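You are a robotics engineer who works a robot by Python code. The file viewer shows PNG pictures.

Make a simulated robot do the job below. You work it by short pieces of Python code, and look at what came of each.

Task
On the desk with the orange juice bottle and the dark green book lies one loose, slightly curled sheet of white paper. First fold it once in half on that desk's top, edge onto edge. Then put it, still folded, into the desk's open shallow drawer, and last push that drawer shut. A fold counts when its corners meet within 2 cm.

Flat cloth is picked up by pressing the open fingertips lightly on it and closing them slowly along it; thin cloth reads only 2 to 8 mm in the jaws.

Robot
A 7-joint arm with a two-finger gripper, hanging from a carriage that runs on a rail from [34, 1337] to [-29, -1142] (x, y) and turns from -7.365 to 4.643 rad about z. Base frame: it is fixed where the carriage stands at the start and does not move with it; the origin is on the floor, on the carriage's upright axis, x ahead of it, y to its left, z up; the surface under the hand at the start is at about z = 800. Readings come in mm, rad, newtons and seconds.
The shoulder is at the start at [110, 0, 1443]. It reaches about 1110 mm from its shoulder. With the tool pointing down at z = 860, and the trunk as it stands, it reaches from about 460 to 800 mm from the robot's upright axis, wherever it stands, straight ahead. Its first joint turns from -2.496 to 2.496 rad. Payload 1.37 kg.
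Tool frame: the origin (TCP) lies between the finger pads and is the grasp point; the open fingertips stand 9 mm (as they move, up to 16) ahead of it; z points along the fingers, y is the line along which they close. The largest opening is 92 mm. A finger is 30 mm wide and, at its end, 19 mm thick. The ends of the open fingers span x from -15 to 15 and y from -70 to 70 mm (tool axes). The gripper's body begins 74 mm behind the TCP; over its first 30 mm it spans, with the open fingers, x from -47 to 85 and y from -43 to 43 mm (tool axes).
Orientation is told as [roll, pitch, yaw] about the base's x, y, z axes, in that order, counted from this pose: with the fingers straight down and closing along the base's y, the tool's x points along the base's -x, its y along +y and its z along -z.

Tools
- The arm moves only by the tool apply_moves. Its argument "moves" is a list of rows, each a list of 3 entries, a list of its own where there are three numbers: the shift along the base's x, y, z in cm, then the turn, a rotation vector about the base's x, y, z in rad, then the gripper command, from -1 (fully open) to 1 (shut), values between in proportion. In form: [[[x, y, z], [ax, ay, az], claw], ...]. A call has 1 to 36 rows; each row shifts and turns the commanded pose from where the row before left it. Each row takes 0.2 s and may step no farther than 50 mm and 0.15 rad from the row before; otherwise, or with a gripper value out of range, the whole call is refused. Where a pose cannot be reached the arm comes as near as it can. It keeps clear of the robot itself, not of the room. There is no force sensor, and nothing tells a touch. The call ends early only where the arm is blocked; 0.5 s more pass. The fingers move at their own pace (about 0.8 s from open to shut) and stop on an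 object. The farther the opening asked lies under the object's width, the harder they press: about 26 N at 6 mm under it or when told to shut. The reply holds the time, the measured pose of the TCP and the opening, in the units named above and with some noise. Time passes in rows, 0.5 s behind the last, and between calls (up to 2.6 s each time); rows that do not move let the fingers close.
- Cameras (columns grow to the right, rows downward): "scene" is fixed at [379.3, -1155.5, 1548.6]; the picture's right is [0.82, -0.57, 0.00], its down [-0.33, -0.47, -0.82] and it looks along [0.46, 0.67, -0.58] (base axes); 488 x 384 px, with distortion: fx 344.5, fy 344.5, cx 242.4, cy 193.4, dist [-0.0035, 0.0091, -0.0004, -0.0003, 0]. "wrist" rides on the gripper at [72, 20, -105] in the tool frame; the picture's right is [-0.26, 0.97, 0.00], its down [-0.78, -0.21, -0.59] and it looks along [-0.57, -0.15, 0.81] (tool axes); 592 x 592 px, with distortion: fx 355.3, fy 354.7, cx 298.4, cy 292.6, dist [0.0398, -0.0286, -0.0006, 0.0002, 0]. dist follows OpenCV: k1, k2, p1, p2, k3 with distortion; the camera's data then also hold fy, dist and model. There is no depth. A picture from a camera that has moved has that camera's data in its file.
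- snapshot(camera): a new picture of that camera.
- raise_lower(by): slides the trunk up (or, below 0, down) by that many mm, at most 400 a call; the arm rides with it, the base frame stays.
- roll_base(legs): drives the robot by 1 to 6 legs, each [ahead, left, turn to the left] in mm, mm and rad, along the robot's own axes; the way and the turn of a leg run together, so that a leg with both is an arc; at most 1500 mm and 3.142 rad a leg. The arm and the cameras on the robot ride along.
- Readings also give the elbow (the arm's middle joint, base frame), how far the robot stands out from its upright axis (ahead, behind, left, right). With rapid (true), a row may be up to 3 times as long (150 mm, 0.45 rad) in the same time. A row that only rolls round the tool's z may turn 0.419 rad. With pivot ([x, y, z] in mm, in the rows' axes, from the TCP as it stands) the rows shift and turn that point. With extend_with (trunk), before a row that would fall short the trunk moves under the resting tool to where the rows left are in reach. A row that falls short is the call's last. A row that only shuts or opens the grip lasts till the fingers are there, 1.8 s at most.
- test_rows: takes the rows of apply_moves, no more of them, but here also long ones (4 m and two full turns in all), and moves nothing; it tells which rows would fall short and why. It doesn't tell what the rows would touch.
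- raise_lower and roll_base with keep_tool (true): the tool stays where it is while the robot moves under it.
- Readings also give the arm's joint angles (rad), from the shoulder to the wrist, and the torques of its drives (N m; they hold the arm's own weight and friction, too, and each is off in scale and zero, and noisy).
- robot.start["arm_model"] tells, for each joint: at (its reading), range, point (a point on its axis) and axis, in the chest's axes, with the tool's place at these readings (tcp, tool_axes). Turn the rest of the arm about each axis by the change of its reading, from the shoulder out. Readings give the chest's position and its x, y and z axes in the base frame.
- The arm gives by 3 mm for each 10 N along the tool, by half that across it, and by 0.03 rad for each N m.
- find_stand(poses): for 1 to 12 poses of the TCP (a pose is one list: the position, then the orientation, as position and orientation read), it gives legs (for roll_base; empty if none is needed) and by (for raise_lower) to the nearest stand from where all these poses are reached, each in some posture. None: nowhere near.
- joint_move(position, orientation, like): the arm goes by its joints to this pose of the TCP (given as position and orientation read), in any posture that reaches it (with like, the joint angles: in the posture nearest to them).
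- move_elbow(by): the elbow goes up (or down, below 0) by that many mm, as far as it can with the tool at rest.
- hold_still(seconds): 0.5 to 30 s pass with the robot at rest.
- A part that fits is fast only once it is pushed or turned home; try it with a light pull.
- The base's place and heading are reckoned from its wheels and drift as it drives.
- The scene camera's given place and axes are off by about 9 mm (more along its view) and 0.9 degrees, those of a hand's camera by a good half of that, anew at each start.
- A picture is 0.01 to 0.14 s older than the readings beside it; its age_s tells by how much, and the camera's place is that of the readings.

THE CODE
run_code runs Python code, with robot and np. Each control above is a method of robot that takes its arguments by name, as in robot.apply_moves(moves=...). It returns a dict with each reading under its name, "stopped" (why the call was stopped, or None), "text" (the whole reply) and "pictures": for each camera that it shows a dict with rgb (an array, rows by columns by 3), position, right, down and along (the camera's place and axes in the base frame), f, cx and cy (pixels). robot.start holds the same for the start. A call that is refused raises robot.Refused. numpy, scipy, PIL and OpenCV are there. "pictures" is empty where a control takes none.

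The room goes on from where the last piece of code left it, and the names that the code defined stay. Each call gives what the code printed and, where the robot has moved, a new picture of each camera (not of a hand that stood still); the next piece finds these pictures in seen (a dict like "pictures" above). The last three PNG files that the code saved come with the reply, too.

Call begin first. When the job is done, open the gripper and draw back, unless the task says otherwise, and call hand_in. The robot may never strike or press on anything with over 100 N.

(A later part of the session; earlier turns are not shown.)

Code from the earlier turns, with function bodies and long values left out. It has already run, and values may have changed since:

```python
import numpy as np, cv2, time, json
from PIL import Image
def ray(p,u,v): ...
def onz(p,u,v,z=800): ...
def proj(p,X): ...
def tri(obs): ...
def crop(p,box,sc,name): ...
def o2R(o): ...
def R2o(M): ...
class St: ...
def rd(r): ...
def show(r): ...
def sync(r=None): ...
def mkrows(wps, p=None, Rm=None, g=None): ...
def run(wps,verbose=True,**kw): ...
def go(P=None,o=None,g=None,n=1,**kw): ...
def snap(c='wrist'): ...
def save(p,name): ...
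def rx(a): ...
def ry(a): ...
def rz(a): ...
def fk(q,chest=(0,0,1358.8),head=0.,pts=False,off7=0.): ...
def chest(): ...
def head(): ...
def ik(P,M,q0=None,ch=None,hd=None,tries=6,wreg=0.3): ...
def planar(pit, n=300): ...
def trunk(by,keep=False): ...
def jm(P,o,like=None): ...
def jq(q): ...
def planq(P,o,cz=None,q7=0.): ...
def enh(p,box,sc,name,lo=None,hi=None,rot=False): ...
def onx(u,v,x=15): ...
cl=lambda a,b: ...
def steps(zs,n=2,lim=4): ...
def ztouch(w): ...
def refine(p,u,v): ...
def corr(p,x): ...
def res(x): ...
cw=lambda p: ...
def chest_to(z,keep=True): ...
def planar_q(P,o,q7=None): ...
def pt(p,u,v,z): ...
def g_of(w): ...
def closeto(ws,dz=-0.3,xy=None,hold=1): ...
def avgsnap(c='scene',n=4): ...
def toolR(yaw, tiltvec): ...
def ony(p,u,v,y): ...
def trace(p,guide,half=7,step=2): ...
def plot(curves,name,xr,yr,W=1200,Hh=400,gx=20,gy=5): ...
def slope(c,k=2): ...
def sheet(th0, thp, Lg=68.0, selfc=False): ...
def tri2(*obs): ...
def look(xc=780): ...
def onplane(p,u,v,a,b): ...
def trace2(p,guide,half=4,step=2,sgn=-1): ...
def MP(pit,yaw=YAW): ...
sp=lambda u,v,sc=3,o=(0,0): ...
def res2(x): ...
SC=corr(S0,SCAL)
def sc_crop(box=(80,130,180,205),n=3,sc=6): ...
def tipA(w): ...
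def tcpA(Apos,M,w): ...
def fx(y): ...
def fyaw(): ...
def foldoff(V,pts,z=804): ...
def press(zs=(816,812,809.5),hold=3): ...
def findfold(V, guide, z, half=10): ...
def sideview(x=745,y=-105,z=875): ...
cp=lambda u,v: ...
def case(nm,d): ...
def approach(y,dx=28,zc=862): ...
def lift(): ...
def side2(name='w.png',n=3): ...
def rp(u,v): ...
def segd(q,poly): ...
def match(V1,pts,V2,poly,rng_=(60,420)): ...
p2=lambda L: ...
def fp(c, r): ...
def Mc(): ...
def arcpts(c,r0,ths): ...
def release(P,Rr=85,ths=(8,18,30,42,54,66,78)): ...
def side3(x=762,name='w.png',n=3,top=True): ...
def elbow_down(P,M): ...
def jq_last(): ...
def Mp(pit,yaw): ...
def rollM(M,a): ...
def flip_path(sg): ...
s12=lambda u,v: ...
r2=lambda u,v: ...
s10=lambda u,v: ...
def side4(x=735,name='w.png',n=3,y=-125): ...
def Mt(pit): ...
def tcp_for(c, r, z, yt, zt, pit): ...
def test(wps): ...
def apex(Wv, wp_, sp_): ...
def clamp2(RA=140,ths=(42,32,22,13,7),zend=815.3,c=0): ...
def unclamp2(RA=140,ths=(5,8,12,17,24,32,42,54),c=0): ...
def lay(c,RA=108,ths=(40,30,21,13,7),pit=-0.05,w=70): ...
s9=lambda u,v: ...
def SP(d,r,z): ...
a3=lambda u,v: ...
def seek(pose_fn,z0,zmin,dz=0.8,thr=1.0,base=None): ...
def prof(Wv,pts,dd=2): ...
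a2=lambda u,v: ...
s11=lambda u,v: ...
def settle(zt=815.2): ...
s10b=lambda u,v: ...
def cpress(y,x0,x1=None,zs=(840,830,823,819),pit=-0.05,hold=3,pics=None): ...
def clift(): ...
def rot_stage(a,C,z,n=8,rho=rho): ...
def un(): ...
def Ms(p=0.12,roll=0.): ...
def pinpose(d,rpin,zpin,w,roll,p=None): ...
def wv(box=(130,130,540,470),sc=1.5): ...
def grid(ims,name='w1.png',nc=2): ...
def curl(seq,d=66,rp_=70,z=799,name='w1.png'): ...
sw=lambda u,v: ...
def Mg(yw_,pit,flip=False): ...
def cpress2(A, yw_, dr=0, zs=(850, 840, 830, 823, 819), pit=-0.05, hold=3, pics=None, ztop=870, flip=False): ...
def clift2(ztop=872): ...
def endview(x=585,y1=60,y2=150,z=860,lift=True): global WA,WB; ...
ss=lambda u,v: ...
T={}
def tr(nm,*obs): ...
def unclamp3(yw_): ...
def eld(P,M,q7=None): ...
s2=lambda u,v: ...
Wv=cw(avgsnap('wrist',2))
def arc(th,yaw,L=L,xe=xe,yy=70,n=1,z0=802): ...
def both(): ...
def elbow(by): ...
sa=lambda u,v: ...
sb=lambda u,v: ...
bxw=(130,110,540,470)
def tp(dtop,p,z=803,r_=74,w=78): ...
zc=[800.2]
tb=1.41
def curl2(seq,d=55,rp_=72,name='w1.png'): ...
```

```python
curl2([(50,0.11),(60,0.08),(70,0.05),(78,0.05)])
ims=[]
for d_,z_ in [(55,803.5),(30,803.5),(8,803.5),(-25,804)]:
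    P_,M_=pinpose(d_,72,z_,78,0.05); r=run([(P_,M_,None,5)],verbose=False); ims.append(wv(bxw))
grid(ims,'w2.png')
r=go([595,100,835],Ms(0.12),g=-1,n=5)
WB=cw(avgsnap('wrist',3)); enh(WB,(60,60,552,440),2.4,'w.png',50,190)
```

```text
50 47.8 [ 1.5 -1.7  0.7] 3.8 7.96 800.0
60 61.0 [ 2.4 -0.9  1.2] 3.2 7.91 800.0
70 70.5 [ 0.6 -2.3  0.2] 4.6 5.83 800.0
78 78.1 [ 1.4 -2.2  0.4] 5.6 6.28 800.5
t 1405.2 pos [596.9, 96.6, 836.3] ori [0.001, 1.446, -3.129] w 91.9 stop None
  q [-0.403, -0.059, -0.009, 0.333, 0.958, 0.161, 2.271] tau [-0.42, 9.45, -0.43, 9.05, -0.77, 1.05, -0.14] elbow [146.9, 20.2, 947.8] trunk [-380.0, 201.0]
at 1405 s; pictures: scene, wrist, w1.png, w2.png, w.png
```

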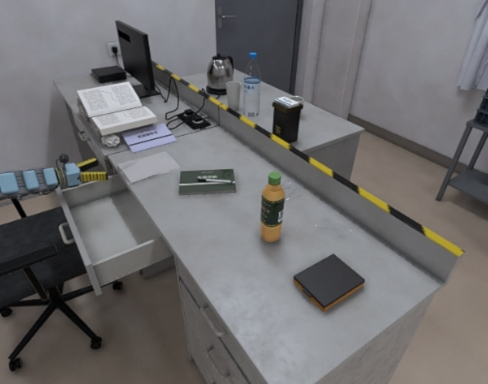

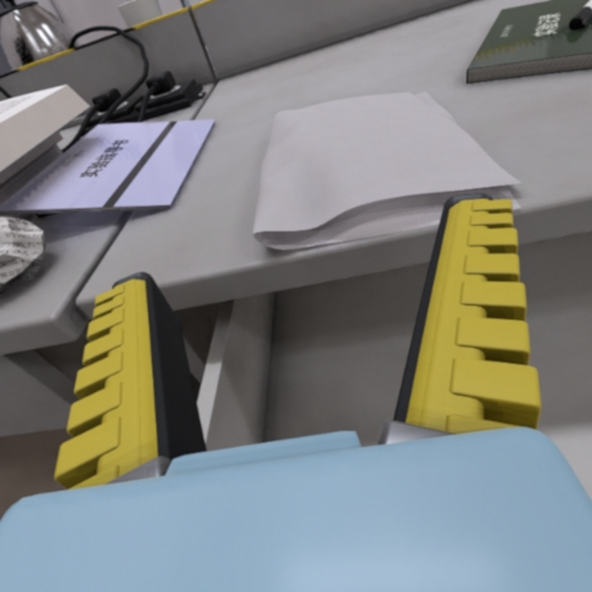

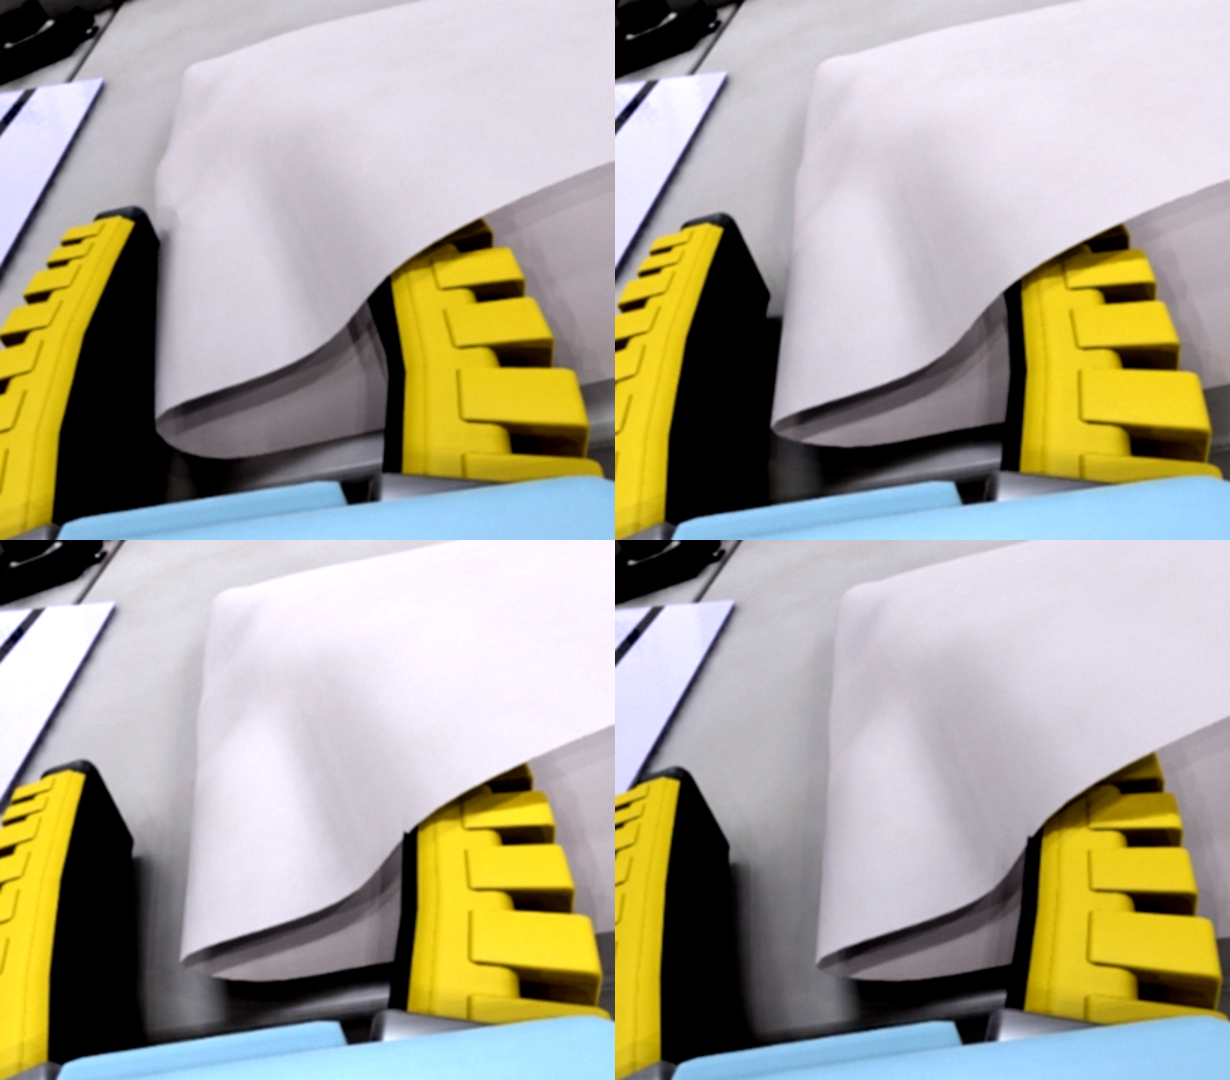

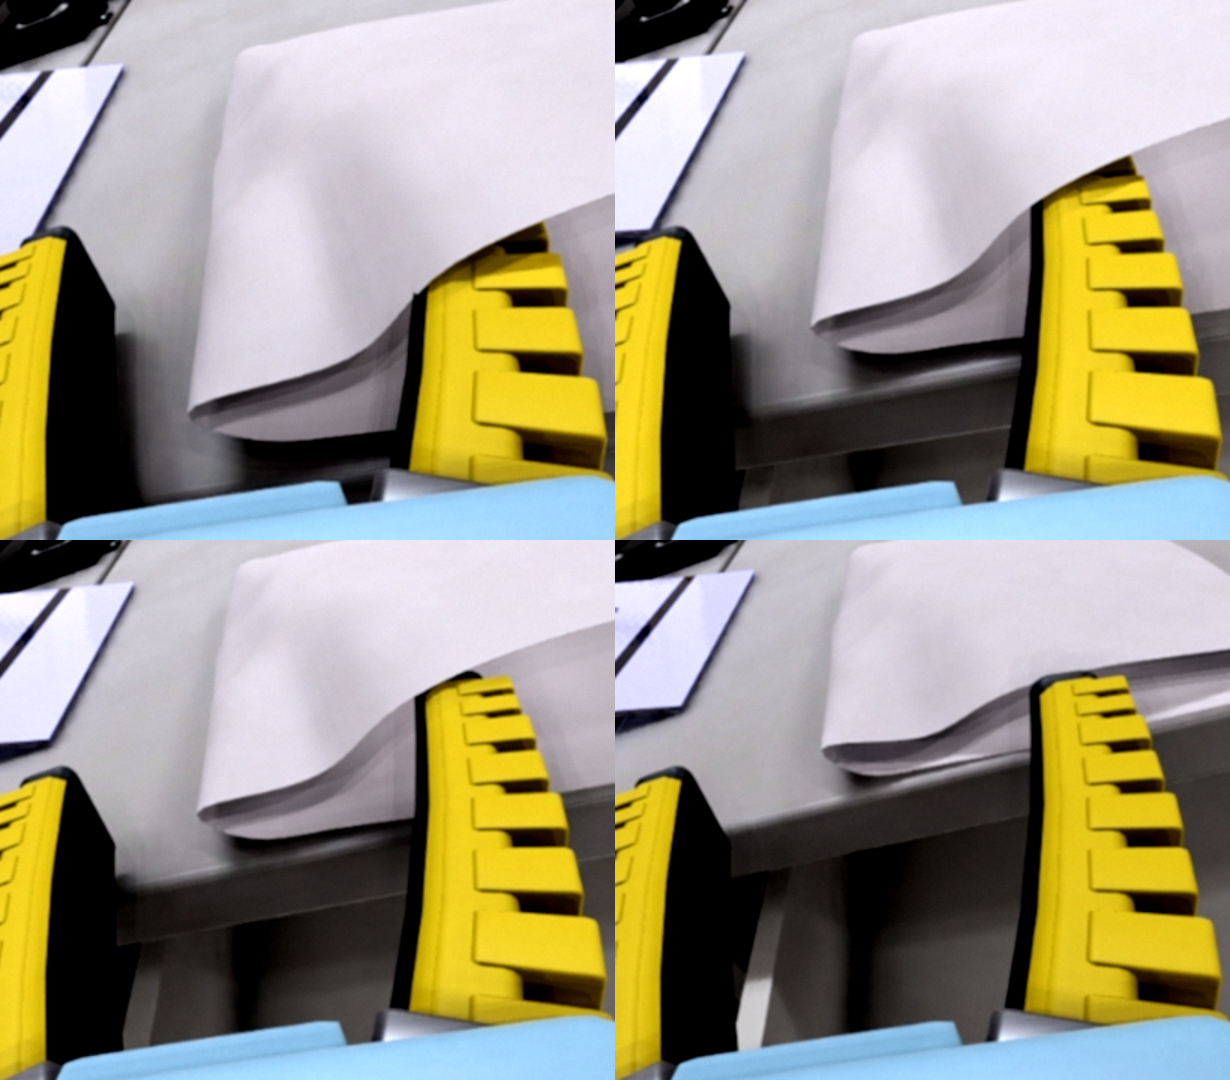

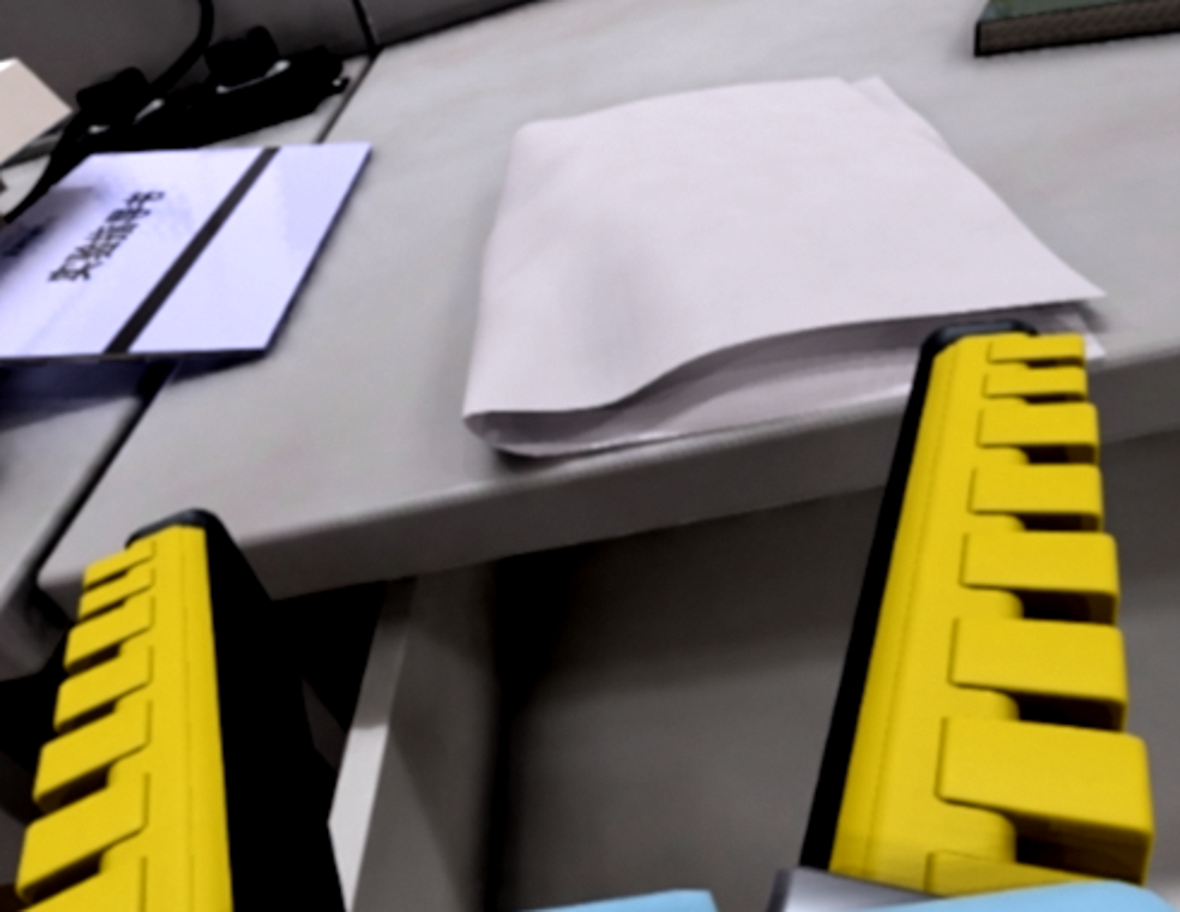

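```python
r=go([600,20,850],n=6)
WA=cw(avgsnap('wrist',3)); enh(WA,(100,60,460,300),3.3,'w1.png',70,190)
r=go([625,-45,900],Ms(0.3),n=8)
WC=cw(avgsnap('wrist',3)); enh(WC,(20,40,380,280),3.3,'w2.png',70,190)
Image.fromarray(sc_crop(box=(105,135,195,195),n=5,sc=12)).save('s.png')
```

```text
t 1406.9 pos [600.1, 18.4, 850.1] ori [0.0, 1.449, -3.127] w 91.9 stop None
  q [-0.316, -0.084, 0.094, 0.36, 1.037, 0.124, 2.37] tau [0.79, 8.99, 2.21, 8.24, -0.6, 1.45, -0.24] elbow [143.1, -38.2, 955.2] trunk [-380.0, 201.0]
t 1409.1 pos [624.8, -47.1, 899.7] ori [0.013, 1.271, -3.116] w 91.9 stop None
  q [0.353, -0.086, -0.112, 0.459, 0.716, -0.171, 2.142] tau [-0.12, 11.09, -4.84, 6.6, 0.59, 1.16, -0.21] elbow [172.1, 28.2, 983.9] trunk [-380.0, 201.0]
at 1409 s; pictures: scene, wrist, w1.png, w2.png, s.png
```

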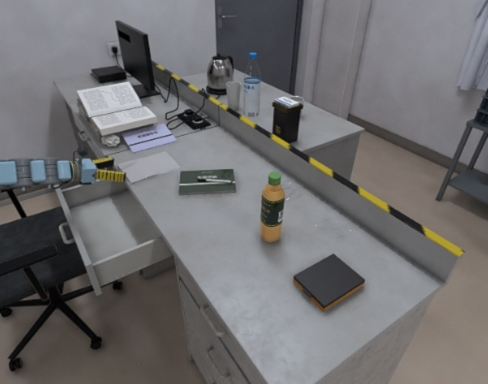

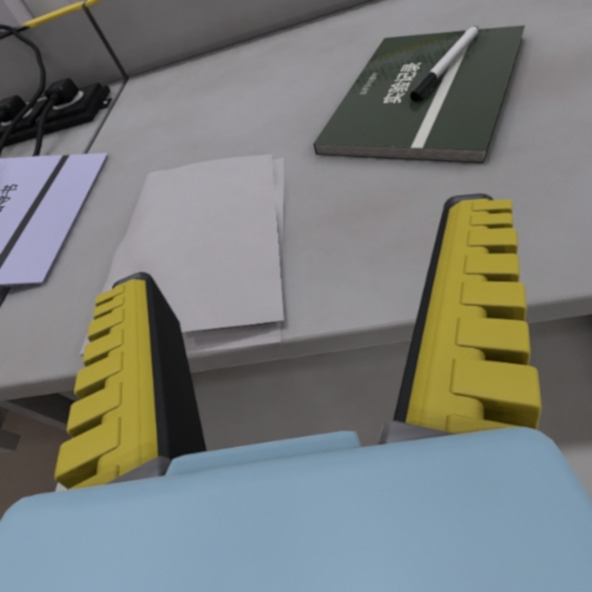

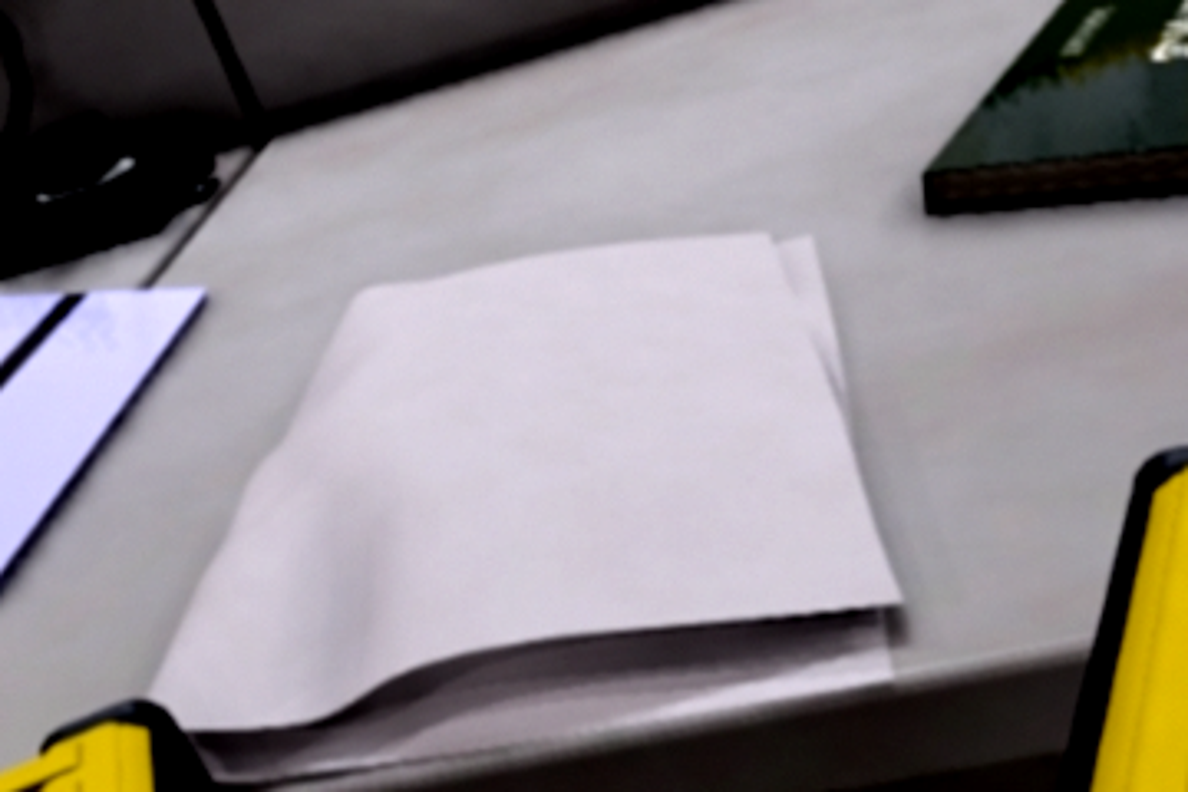

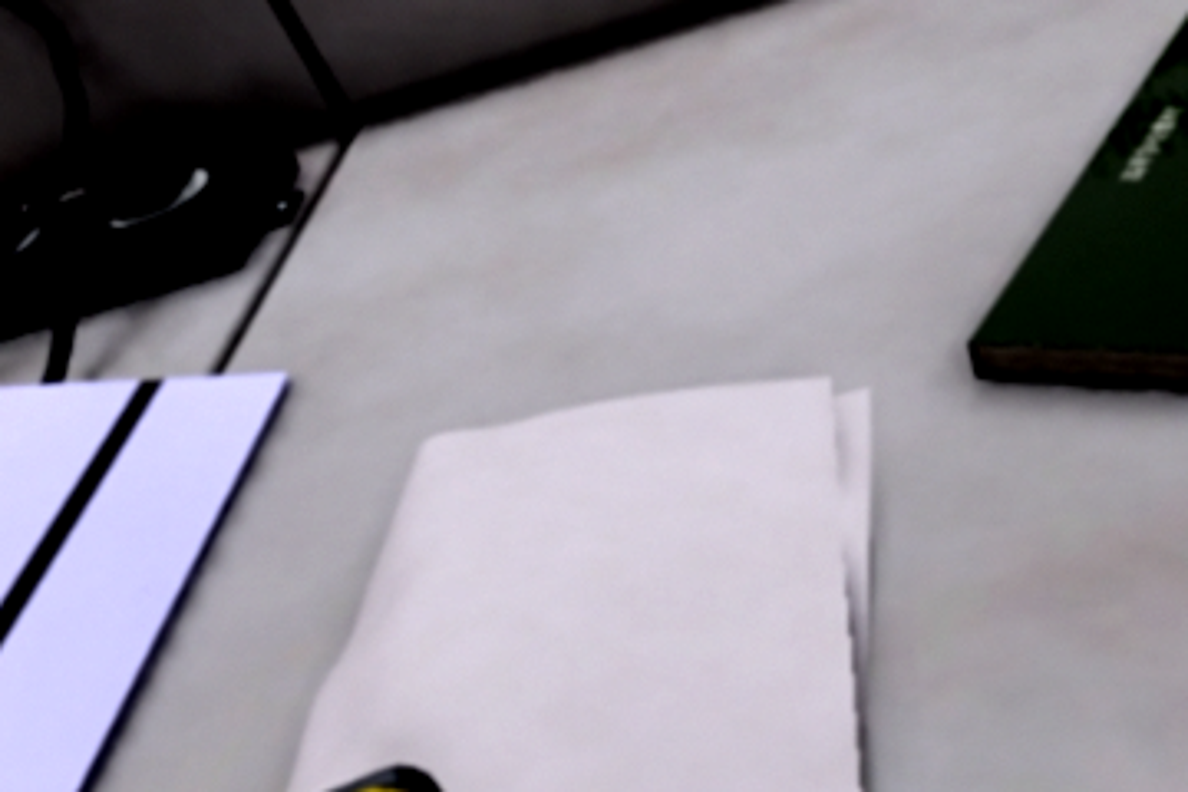

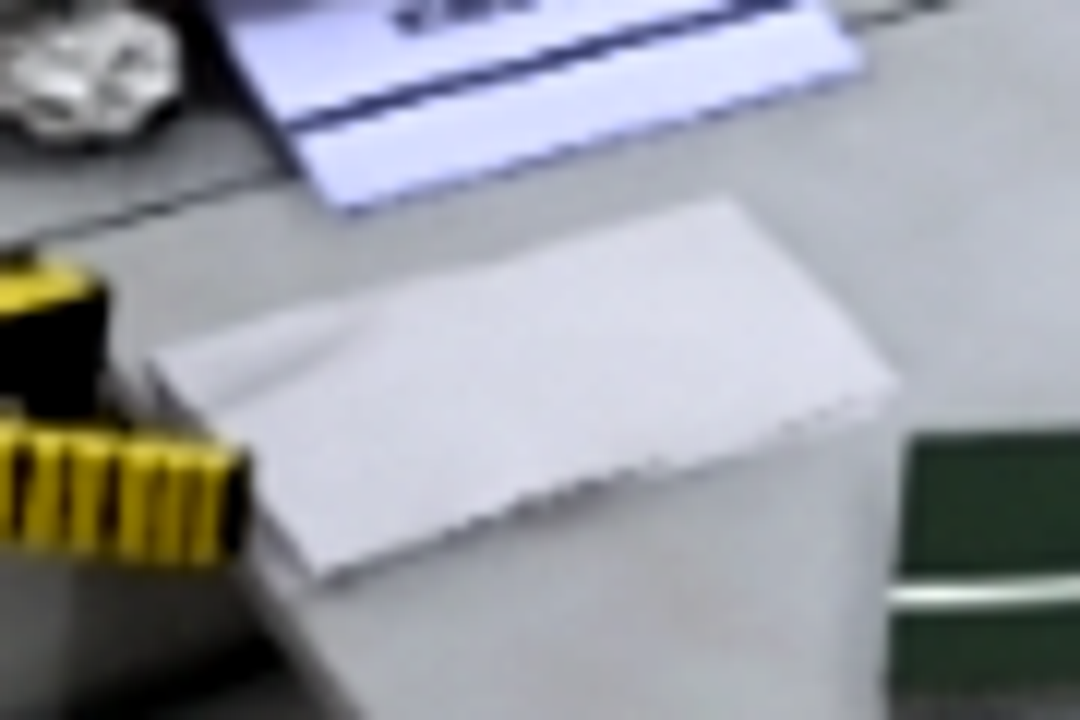

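```python
a_=lambda u,v:sp(u,v,3.3,(100,60)); c_=lambda u,v:sp(u,v,3.3,(20,40)); b_=lambda u,v:sp(u,v,2.4,(60,60)); s12=lambda u,v:sp(u,v,12,(105,135))
tr('nT',(WB,*b_(1108,294)),(WA,*a_(904,603)),(WC,284.5,320.5))
tr('nB',(WB,*b_(1107,355)),(WA,*a_(894,680)),(WC,281,340))
tr('fT',(WB,*b_(840,78)),(WA,*a_(769,233)),(WC,*c_(831,377)))
tr('fB',(WB,*b_(877,77)),(WA,*a_(812,236)),(WC,*c_(871,388)))
print((T['nT']-T['nB']).round(1),np.linalg.norm(T['nT']-T['nB']).round(1),(T['fT']-T['fB']).round(1),np.linalg.norm(T['fT']-T['fB']).round(1))
tr('nT2',(WA,*a_(904,603)),(SC,*s12(318,578)))
tr('fT2',(WA,*a_(769,233)),(SC,*s12(900,382)))
print(onz(WA,*a_(894,680),801).round(1),onz(WA,*a_(812,236),801).round(1))
```

```text
nT [674.6 -17.3 806.9] [0.4, 1.1, 0.8]
nB [664.  -12.9 799.4] [1.0, 0.9, 0.3]
fT [885.5 -10.8 800.3] [0.8, 0.8, 0.1]
fB [875.7 -22.9 799.4] [0.4, 0.8, 0.4]
[10.7 -4.5  7.5] 13.8 [ 9.7 12.1  0.9] 15.6
nT2 [671.9 -17.8 805.9] [3.6, 3.6]
fT2 [879.1 -10.7 802.3] [1.1, 1.1]
[663.1 -12.1 801. ] [873.5 -22.5 801. ]
at 1409 s; pictures: none, as the robot has not moved
```

```python
r=go([600,-20,960],n=6,verbose=False)
r=rd(robot.hold_still(seconds=4))
r=eld([560,-50,1000],Mp(0.15,0))
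D1=cw(avgsnap('wrist',2)); Image.fromarray(D1['rgb']).resize((1184,1184),Image.BICUBIC).save('w.png')
Image.fromarray(sc_crop(box=(40,160,200,310),n=4,sc=7)).save('s.png')
```

```text
Traceback (most recent call last):
  File "code258", line 3, in <module>
    r=eld([560,-50,1000],Mp(0.15,0))
  File "code223", line 10, in eld
    print(best[1].round(2)); return jm(P,M,best[1])
          ~~~~^^^
TypeError: 'NoneType' object is not subscriptable
at 1415 s; pictures: scene, wrist
```

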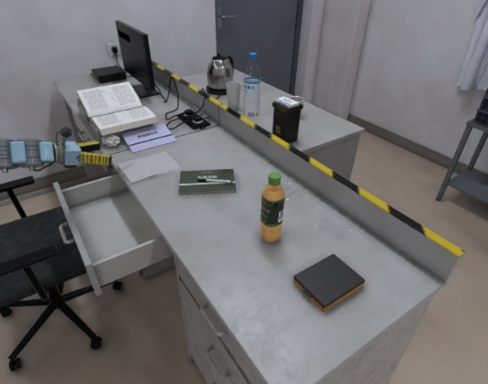

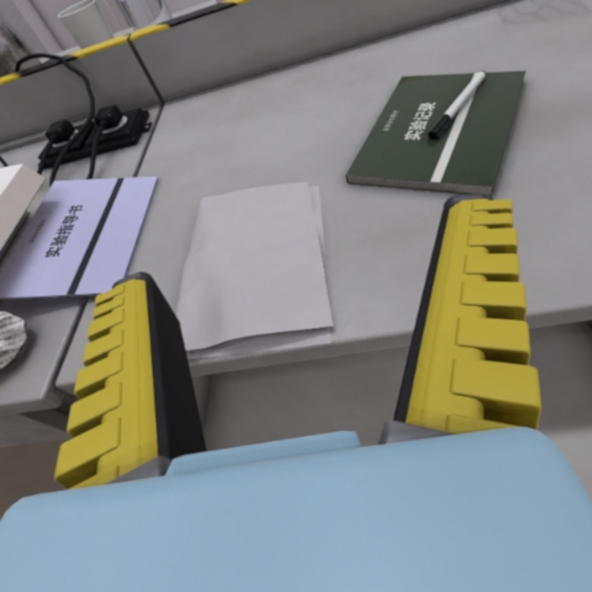

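```python
r=eld([600,-50,970],Mp(-0.1,0))
trunk(1430-chest()[2])
D1=cw(avgsnap('wrist',2)); Image.fromarray(D1['rgb']).resize((1184,1184),Image.BICUBIC).save('w.png')
r=go([500,-50,900],n=6)
D2=cw(avgsnap('wrist',2)); Image.fromarray(D2['rgb']).resize((1184,1184),Image.BICUBIC).save('w1.png')
Image.fromarray(sc_crop(box=(40,160,200,310),n=4,sc=7)).save('s.png')
```

```text
[-0.12  0.12  0.51  0.49  1.12 -0.67  0.46]
t 1418.9 pos [599.8, -50.0, 969.6] ori [-0.003, -0.1, 0.0] w 91.9 stop None
  q [-0.115, 0.117, 0.497, 0.487, 1.098, -0.672, 0.459] tau [-0.88, 19.44, 4.64, 3.16, -0.23, 0.49, -0.15] elbow [375.1, -150.8, 1174.5] trunk [-380.0, 201.0]
t 1420.0 pos [598.7, -49.8, 934.7] ori [-0.003, -0.099, 0.0] w 91.9 stop None
  q [-0.129, 0.115, 0.511, 0.485, 1.121, -0.667, 0.466] tau [-0.38, 18.75, 5.49, 4.19, -0.27, 0.08, -0.28] elbow [375.2, -151.7, 1143.6] trunk [-346.0, 235.0]
t 1421.8 pos [498.9, -47.2, 899.4] ori [-0.003, -0.1, 0.0] w 91.9 stop None
  q [0.11, 0.04, 0.543, 0.588, 1.23, -0.639, 0.616] tau [-1.06, 14.42, 1.0, 2.56, -0.13, -0.09, -0.1] elbow [289.8, -176.8, 1124.3] trunk [-346.0, 235.0]
at 1422 s; pictures: scene, wrist, w.png, w1.png, s.png
```

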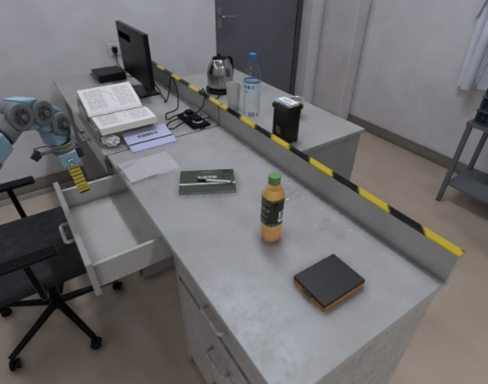

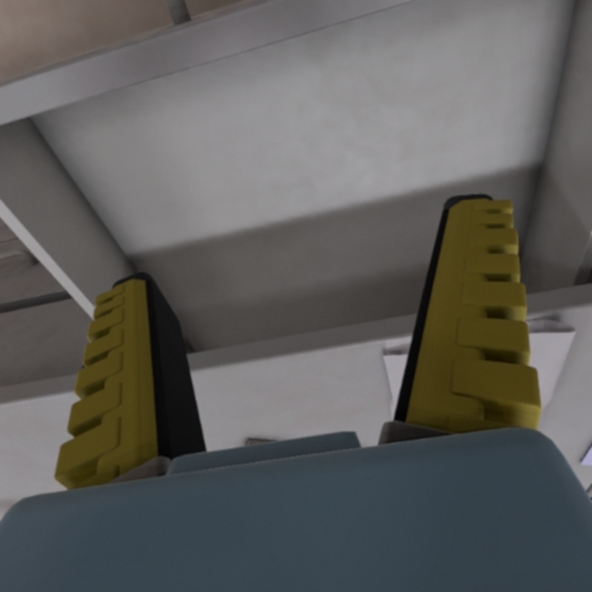

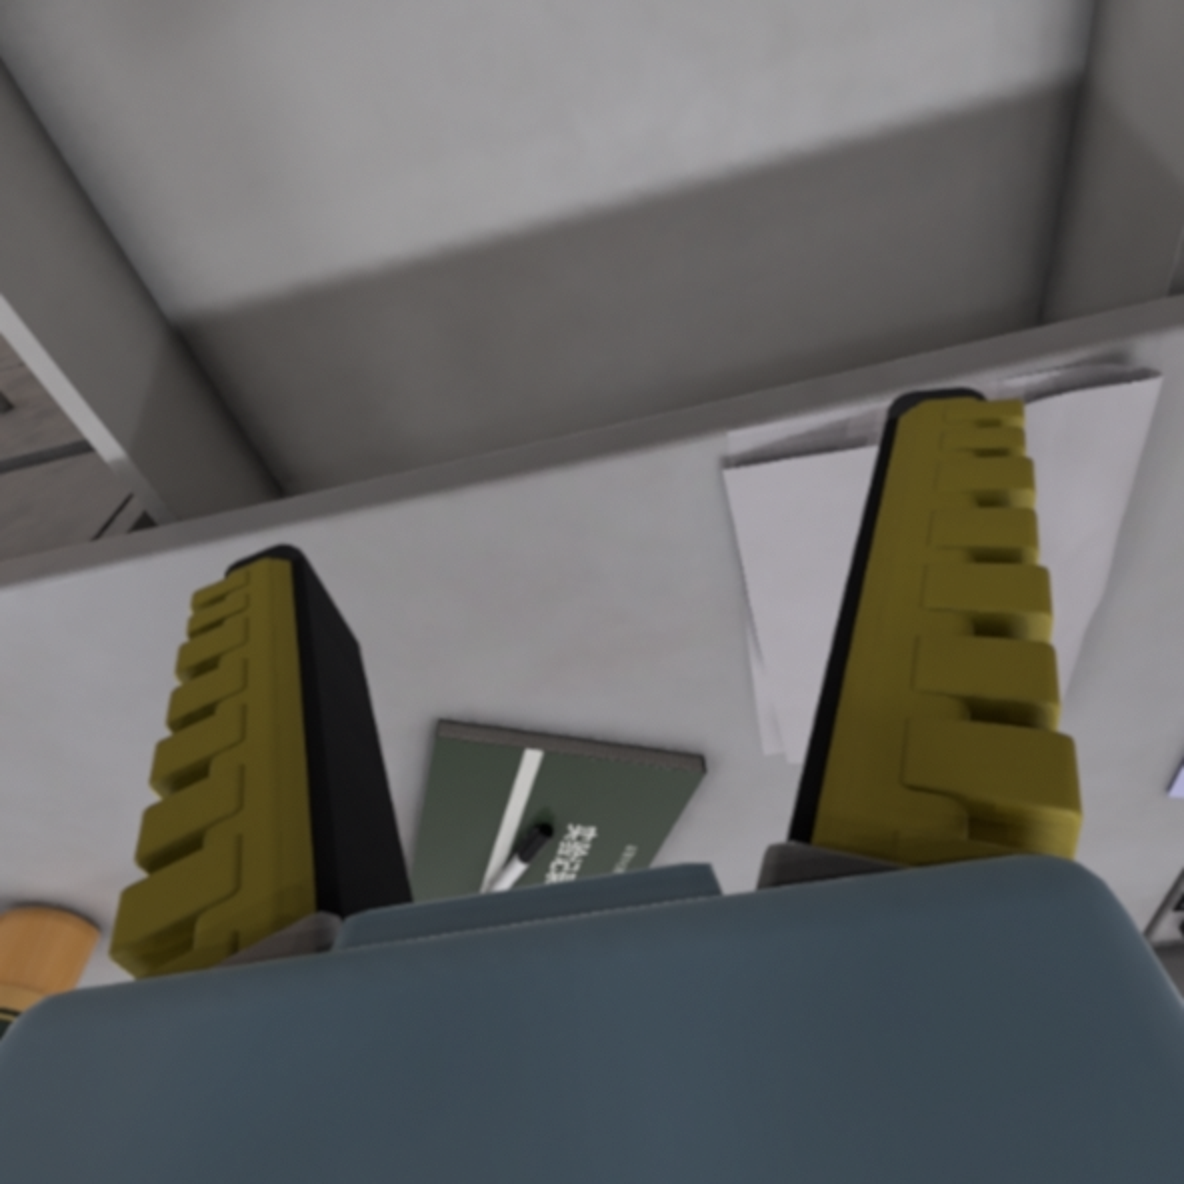

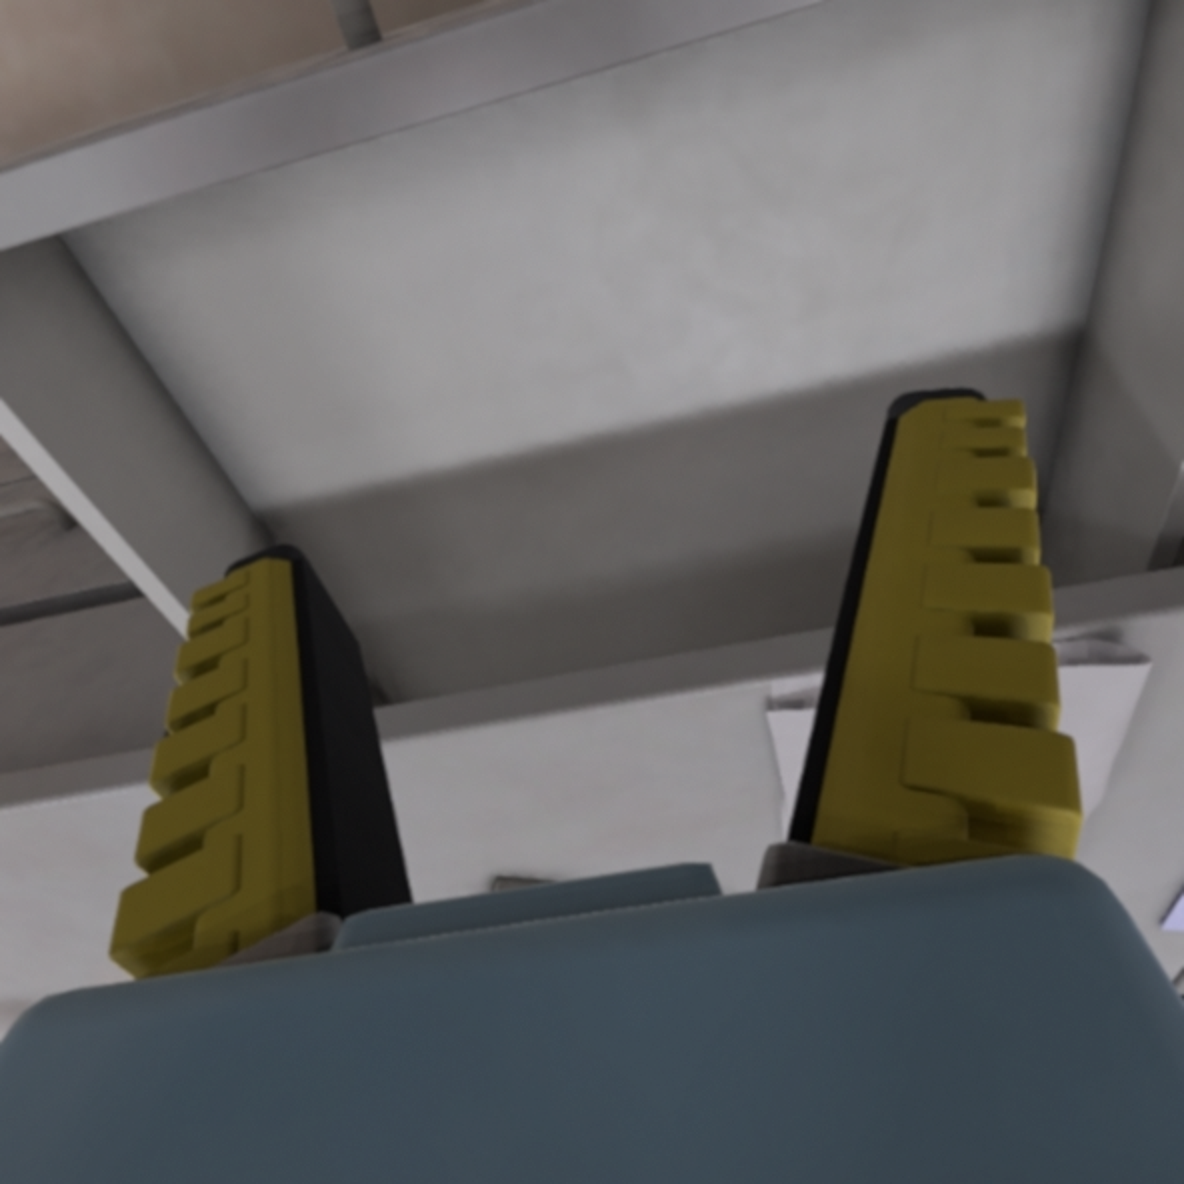

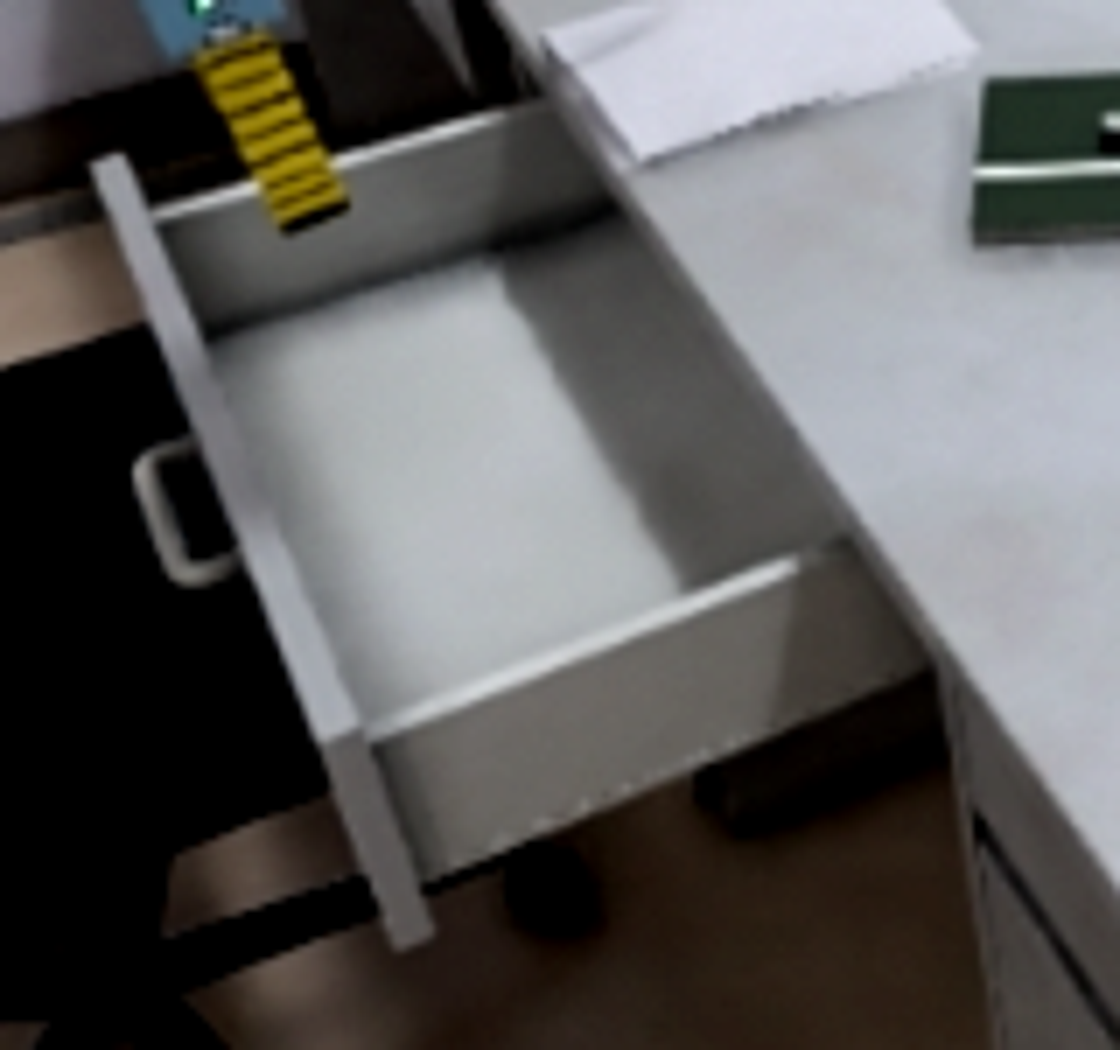

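```python
sd=lambda u,v:sp(u,v,7,(40,160))
tr('flS',(D1,*s2(178,322)),(D2,*s2(258,512)))
tr('flN',(D1,*s2(1085,70)),(D2,*s2(1085,325)),(SC,*sd(497,250)))
def plane(V,a,b):
    o,d1=ray(V,*a); _,d2=ray(V,*b); n=np.cross(d1,d2); return o,n/np.linalg.norm(n)
def lineon(V,pts,pl):
    out=[]
    for p in pts:
        o,d=ray(V,*p); out.append((o+d*((pl[0]-o)@pl[1])/(d@pl[1])).round(0))
    return out
plS=plane(SC,sd(210,345),sd(615,210))
print('N floor line',lineon(D1,[s2(1097,0),s2(1040,322)],plS),lineon(D2,[s2(1150,0),s2(1080,360)],plS))
plT=plane(SC,sd(370,735),sd(795,562))
print('S wall top',lineon(D1,[s2(0,305),s2(118,462)],plT),lineon(D2,[s2(0,415),s2(185,625)],plT))
plF=plane(SC,sd(120,155),sd(360,730))
print('front inner top',lineon(D2,[s2(0,250),s2(400,130),s2(820,0)],plF))
for z in (750,760,765): print(z,[onz(D2,*s2(*p),z).round(0) for p in [(0,250),(820,0),(0,172),(560,0)]],[onz(SC,*sd(*p),z).round(0) for p in [(92,165),(120,155),(328,742),(360,730)]])
```

```text
flS [ 604.8 -273.9  650.3] [0.9, 0.9]
flN [619.7 180.5 644.2] [3.9, 1.3, 2.6]
N floor line [array([590., 183., 643.]), array([730., 174., 649.])] [array([490., 187., 640.]), array([641., 182., 643.])]
S wall top [array([ 561., -285.,  732.]), array([ 636., -288.,  734.])] [array([ 491., -286.,  733.]), array([ 611., -288.,  735.])]
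front inner top [array([ 430., -141.,  854.]), array([432., -62., 855.]), array([434.,   9., 850.])]
750 [array([ 439., -224.,  750.]), array([445.,  33., 750.]), array([ 421., -207.,  750.]), array([427., -34., 750.])] [array([428., 238., 750.]), array([443., 240., 750.]), array([ 417., -297.,  750.]), array([ 430., -297.,  750.])]
760 [array([ 438., -216.,  760.]), array([444.,  31., 760.]), array([ 420., -200.,  760.]), array([426., -34., 760.])] [array([427., 220., 760.]), array([442., 222., 760.]), array([ 416., -308.,  760.]), array([ 429., -308.,  760.])]
765 [array([ 438., -212.,  765.]), array([443.,  29., 765.]), array([ 420., -196.,  765.]), array([426., -34., 765.])] [array([427., 212., 765.]), array([442., 214., 765.]), array([ 416., -313.,  765.]), array([ 429., -314.,  765.])]
at 1422 s; pictures: none, as the robot has not moved
```

```python
print(onz(Wv,*s2(797,388),646).round(0))
tr('apexS',(D1,*s2(1160,373)),(WB,*b_(463,415)),(SC,*s12(150,357)))
print(onz(WC,*c_(420,455),806).round(0),onz(WB,*b_(514,140),806).round(0))
r=go([620,0,960],Mp(-0.3,0.3),n=8,verbose=False)
r=go([760,45,920],Mp(-0.4,1.56),n=14)
chest_to(1368)
r=elbow(-60)
Cc=np.array([775.,56.]); hy=1.56; dirv=lambda a:np.array([np.cos(a),np.sin(a)])
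P0=Cc-18*dirv(hy)
test([([*P0,814],None,None,1)]+[([*(C-18*dirv(a)),814],Mp(-0.4,a),None,1) for a,C in [(1.2,np.array([765,68])),(0.6,np.array([765,68])),(0,np.array([765,68])),(0,np.array([703,60]))]])
W3=cw(avgsnap('wrist',2)); Image.fromarray(W3['rgb']).resize((1184,1184),Image.BICUBIC).save('w.png')
```

```text
[844. 174. 646.]
apexS [667.2 125.7 817. ] [1.0, 2.8, 2.2]
[894. 130. 806.] [908. 126. 806.]
t 1427.2 pos [760.5, 44.4, 919.6] ori [-0.002, -0.399, 1.564] w 91.9 stop None
  q [-0.339, 0.332, 0.321, 0.157, 0.735, -0.588, -1.669] tau [-0.42, 25.87, 5.24, 6.62, 0.63, -0.13, -0.16] elbow [533.6, -42.4, 1177.0] trunk [-346.0, 235.0]
t 1428.8 pos [760.3, 44.6, 919.4] ori [-0.001, -0.398, 1.563] w 91.9 stop None
  q [-0.382, 0.335, 0.375, 0.19, 0.812, -0.637, -1.59] tau [0.13, 26.14, 4.84, 6.05, 0.7, 0.06, -0.15] elbow [534.5, -43.7, 1146.9] trunk [-285.0, 296.0]
t 1430.5 pos [760.9, 43.2, 921.1] ori [-0.003, -0.397, 1.564] w 91.9 stop None
  q [-0.185, 0.33, 0.255, 0.248, 0.745, -0.674, -1.485] tau [-0.31, 25.63, 1.6, 6.6, 0.72, -0.15, -0.18] elbow [533.9, -58.7, 1120.1] trunk [-285.0, 296.0]
every row is in reach
at 1430 s; pictures: scene, wrist, w.png
```

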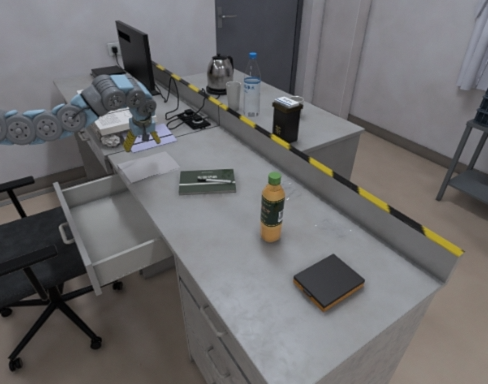

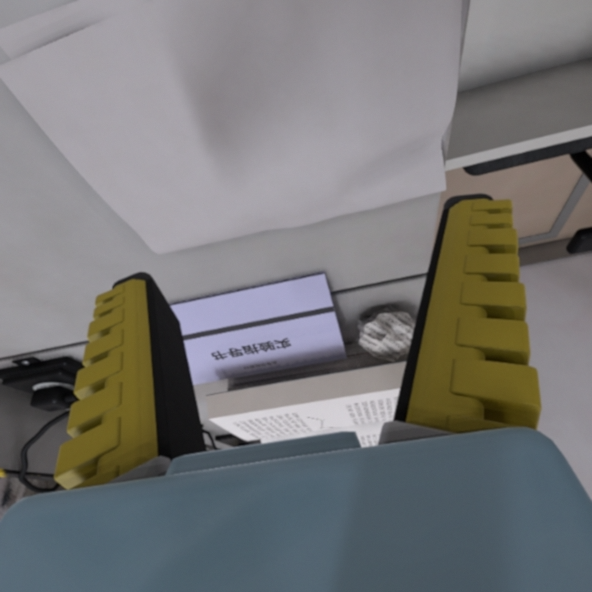

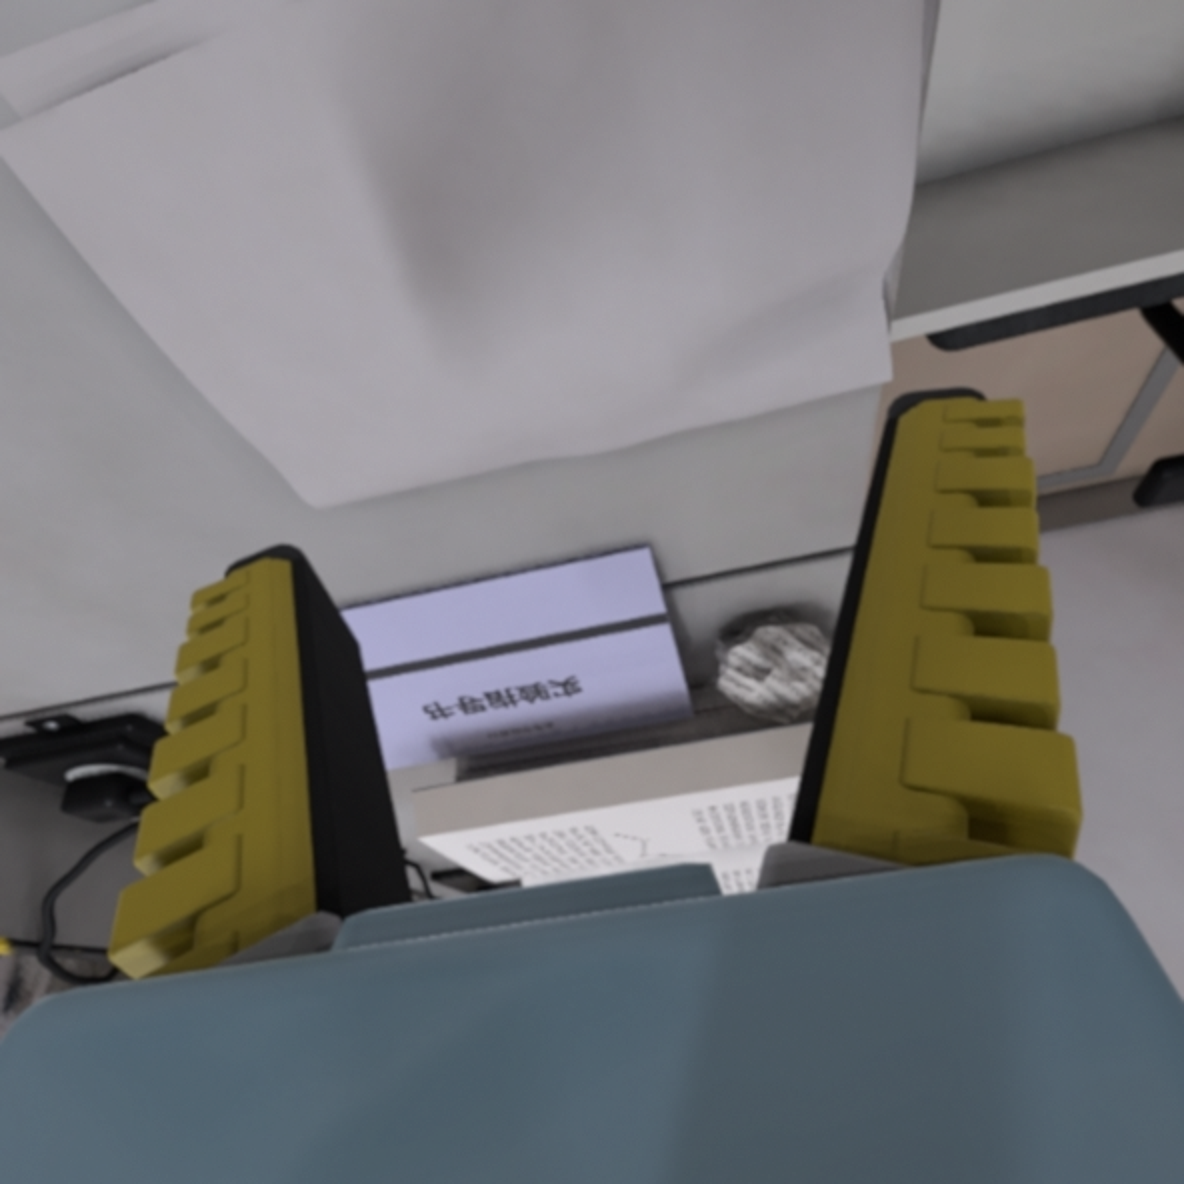

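```python
Cc=np.array([774.,54.]); P0=Cc-18*dirv(hy)
r=run([([*P0,850],None,None,5),([*P0,828],None,None,3),([*P0,819],None,None,3),([*P0,813.6],None,None,3)]); settle(814.6)
curyaw=[hy]; ims=[]
rot_stage(1.3,np.array([766.,66.]),813.2,rho=-18,n=6); settle(814.6)
rot_stage(0.8,np.array([765.,68.]),813.2,rho=-18); settle(814.6); ims.append(both())
Image.fromarray(np.vstack(ims)).save('s.png')
```

```text
t 1433.6 pos [774.6, 34.8, 814.2] ori [-0.001, -0.397, 1.564] w 91.9 stop None
  q [-0.138, 0.365, 0.175, 0.103, 0.55, -0.534, -1.749] tau [-0.85, 25.97, 1.92, 4.06, 0.57, -0.36, -0.16] elbow [551.2, -40.9, 1104.2] trunk [-275.0, 306.0]
settled [774.6, 34.8, 814.2] 813.6 25.97
1.3 [762.1, 47.1, 813.8] [-0.002, -0.401, 1.305] [0.45, 22.15, 2.43, 3.01, 0.62, -0.46, -0.25]
settled [762.1, 47.1, 813.8] 813.2 22.15
0.8 [751.3, 55.8, 813.4] [-0.001, -0.397, 0.806] [0.92, 20.49, 6.19, 4.76, 0.2, 0.05, -0.21]
settled [751.3, 55.8, 813.4] 813.2 20.49
at 1437 s; pictures: scene, wrist, s.png
```

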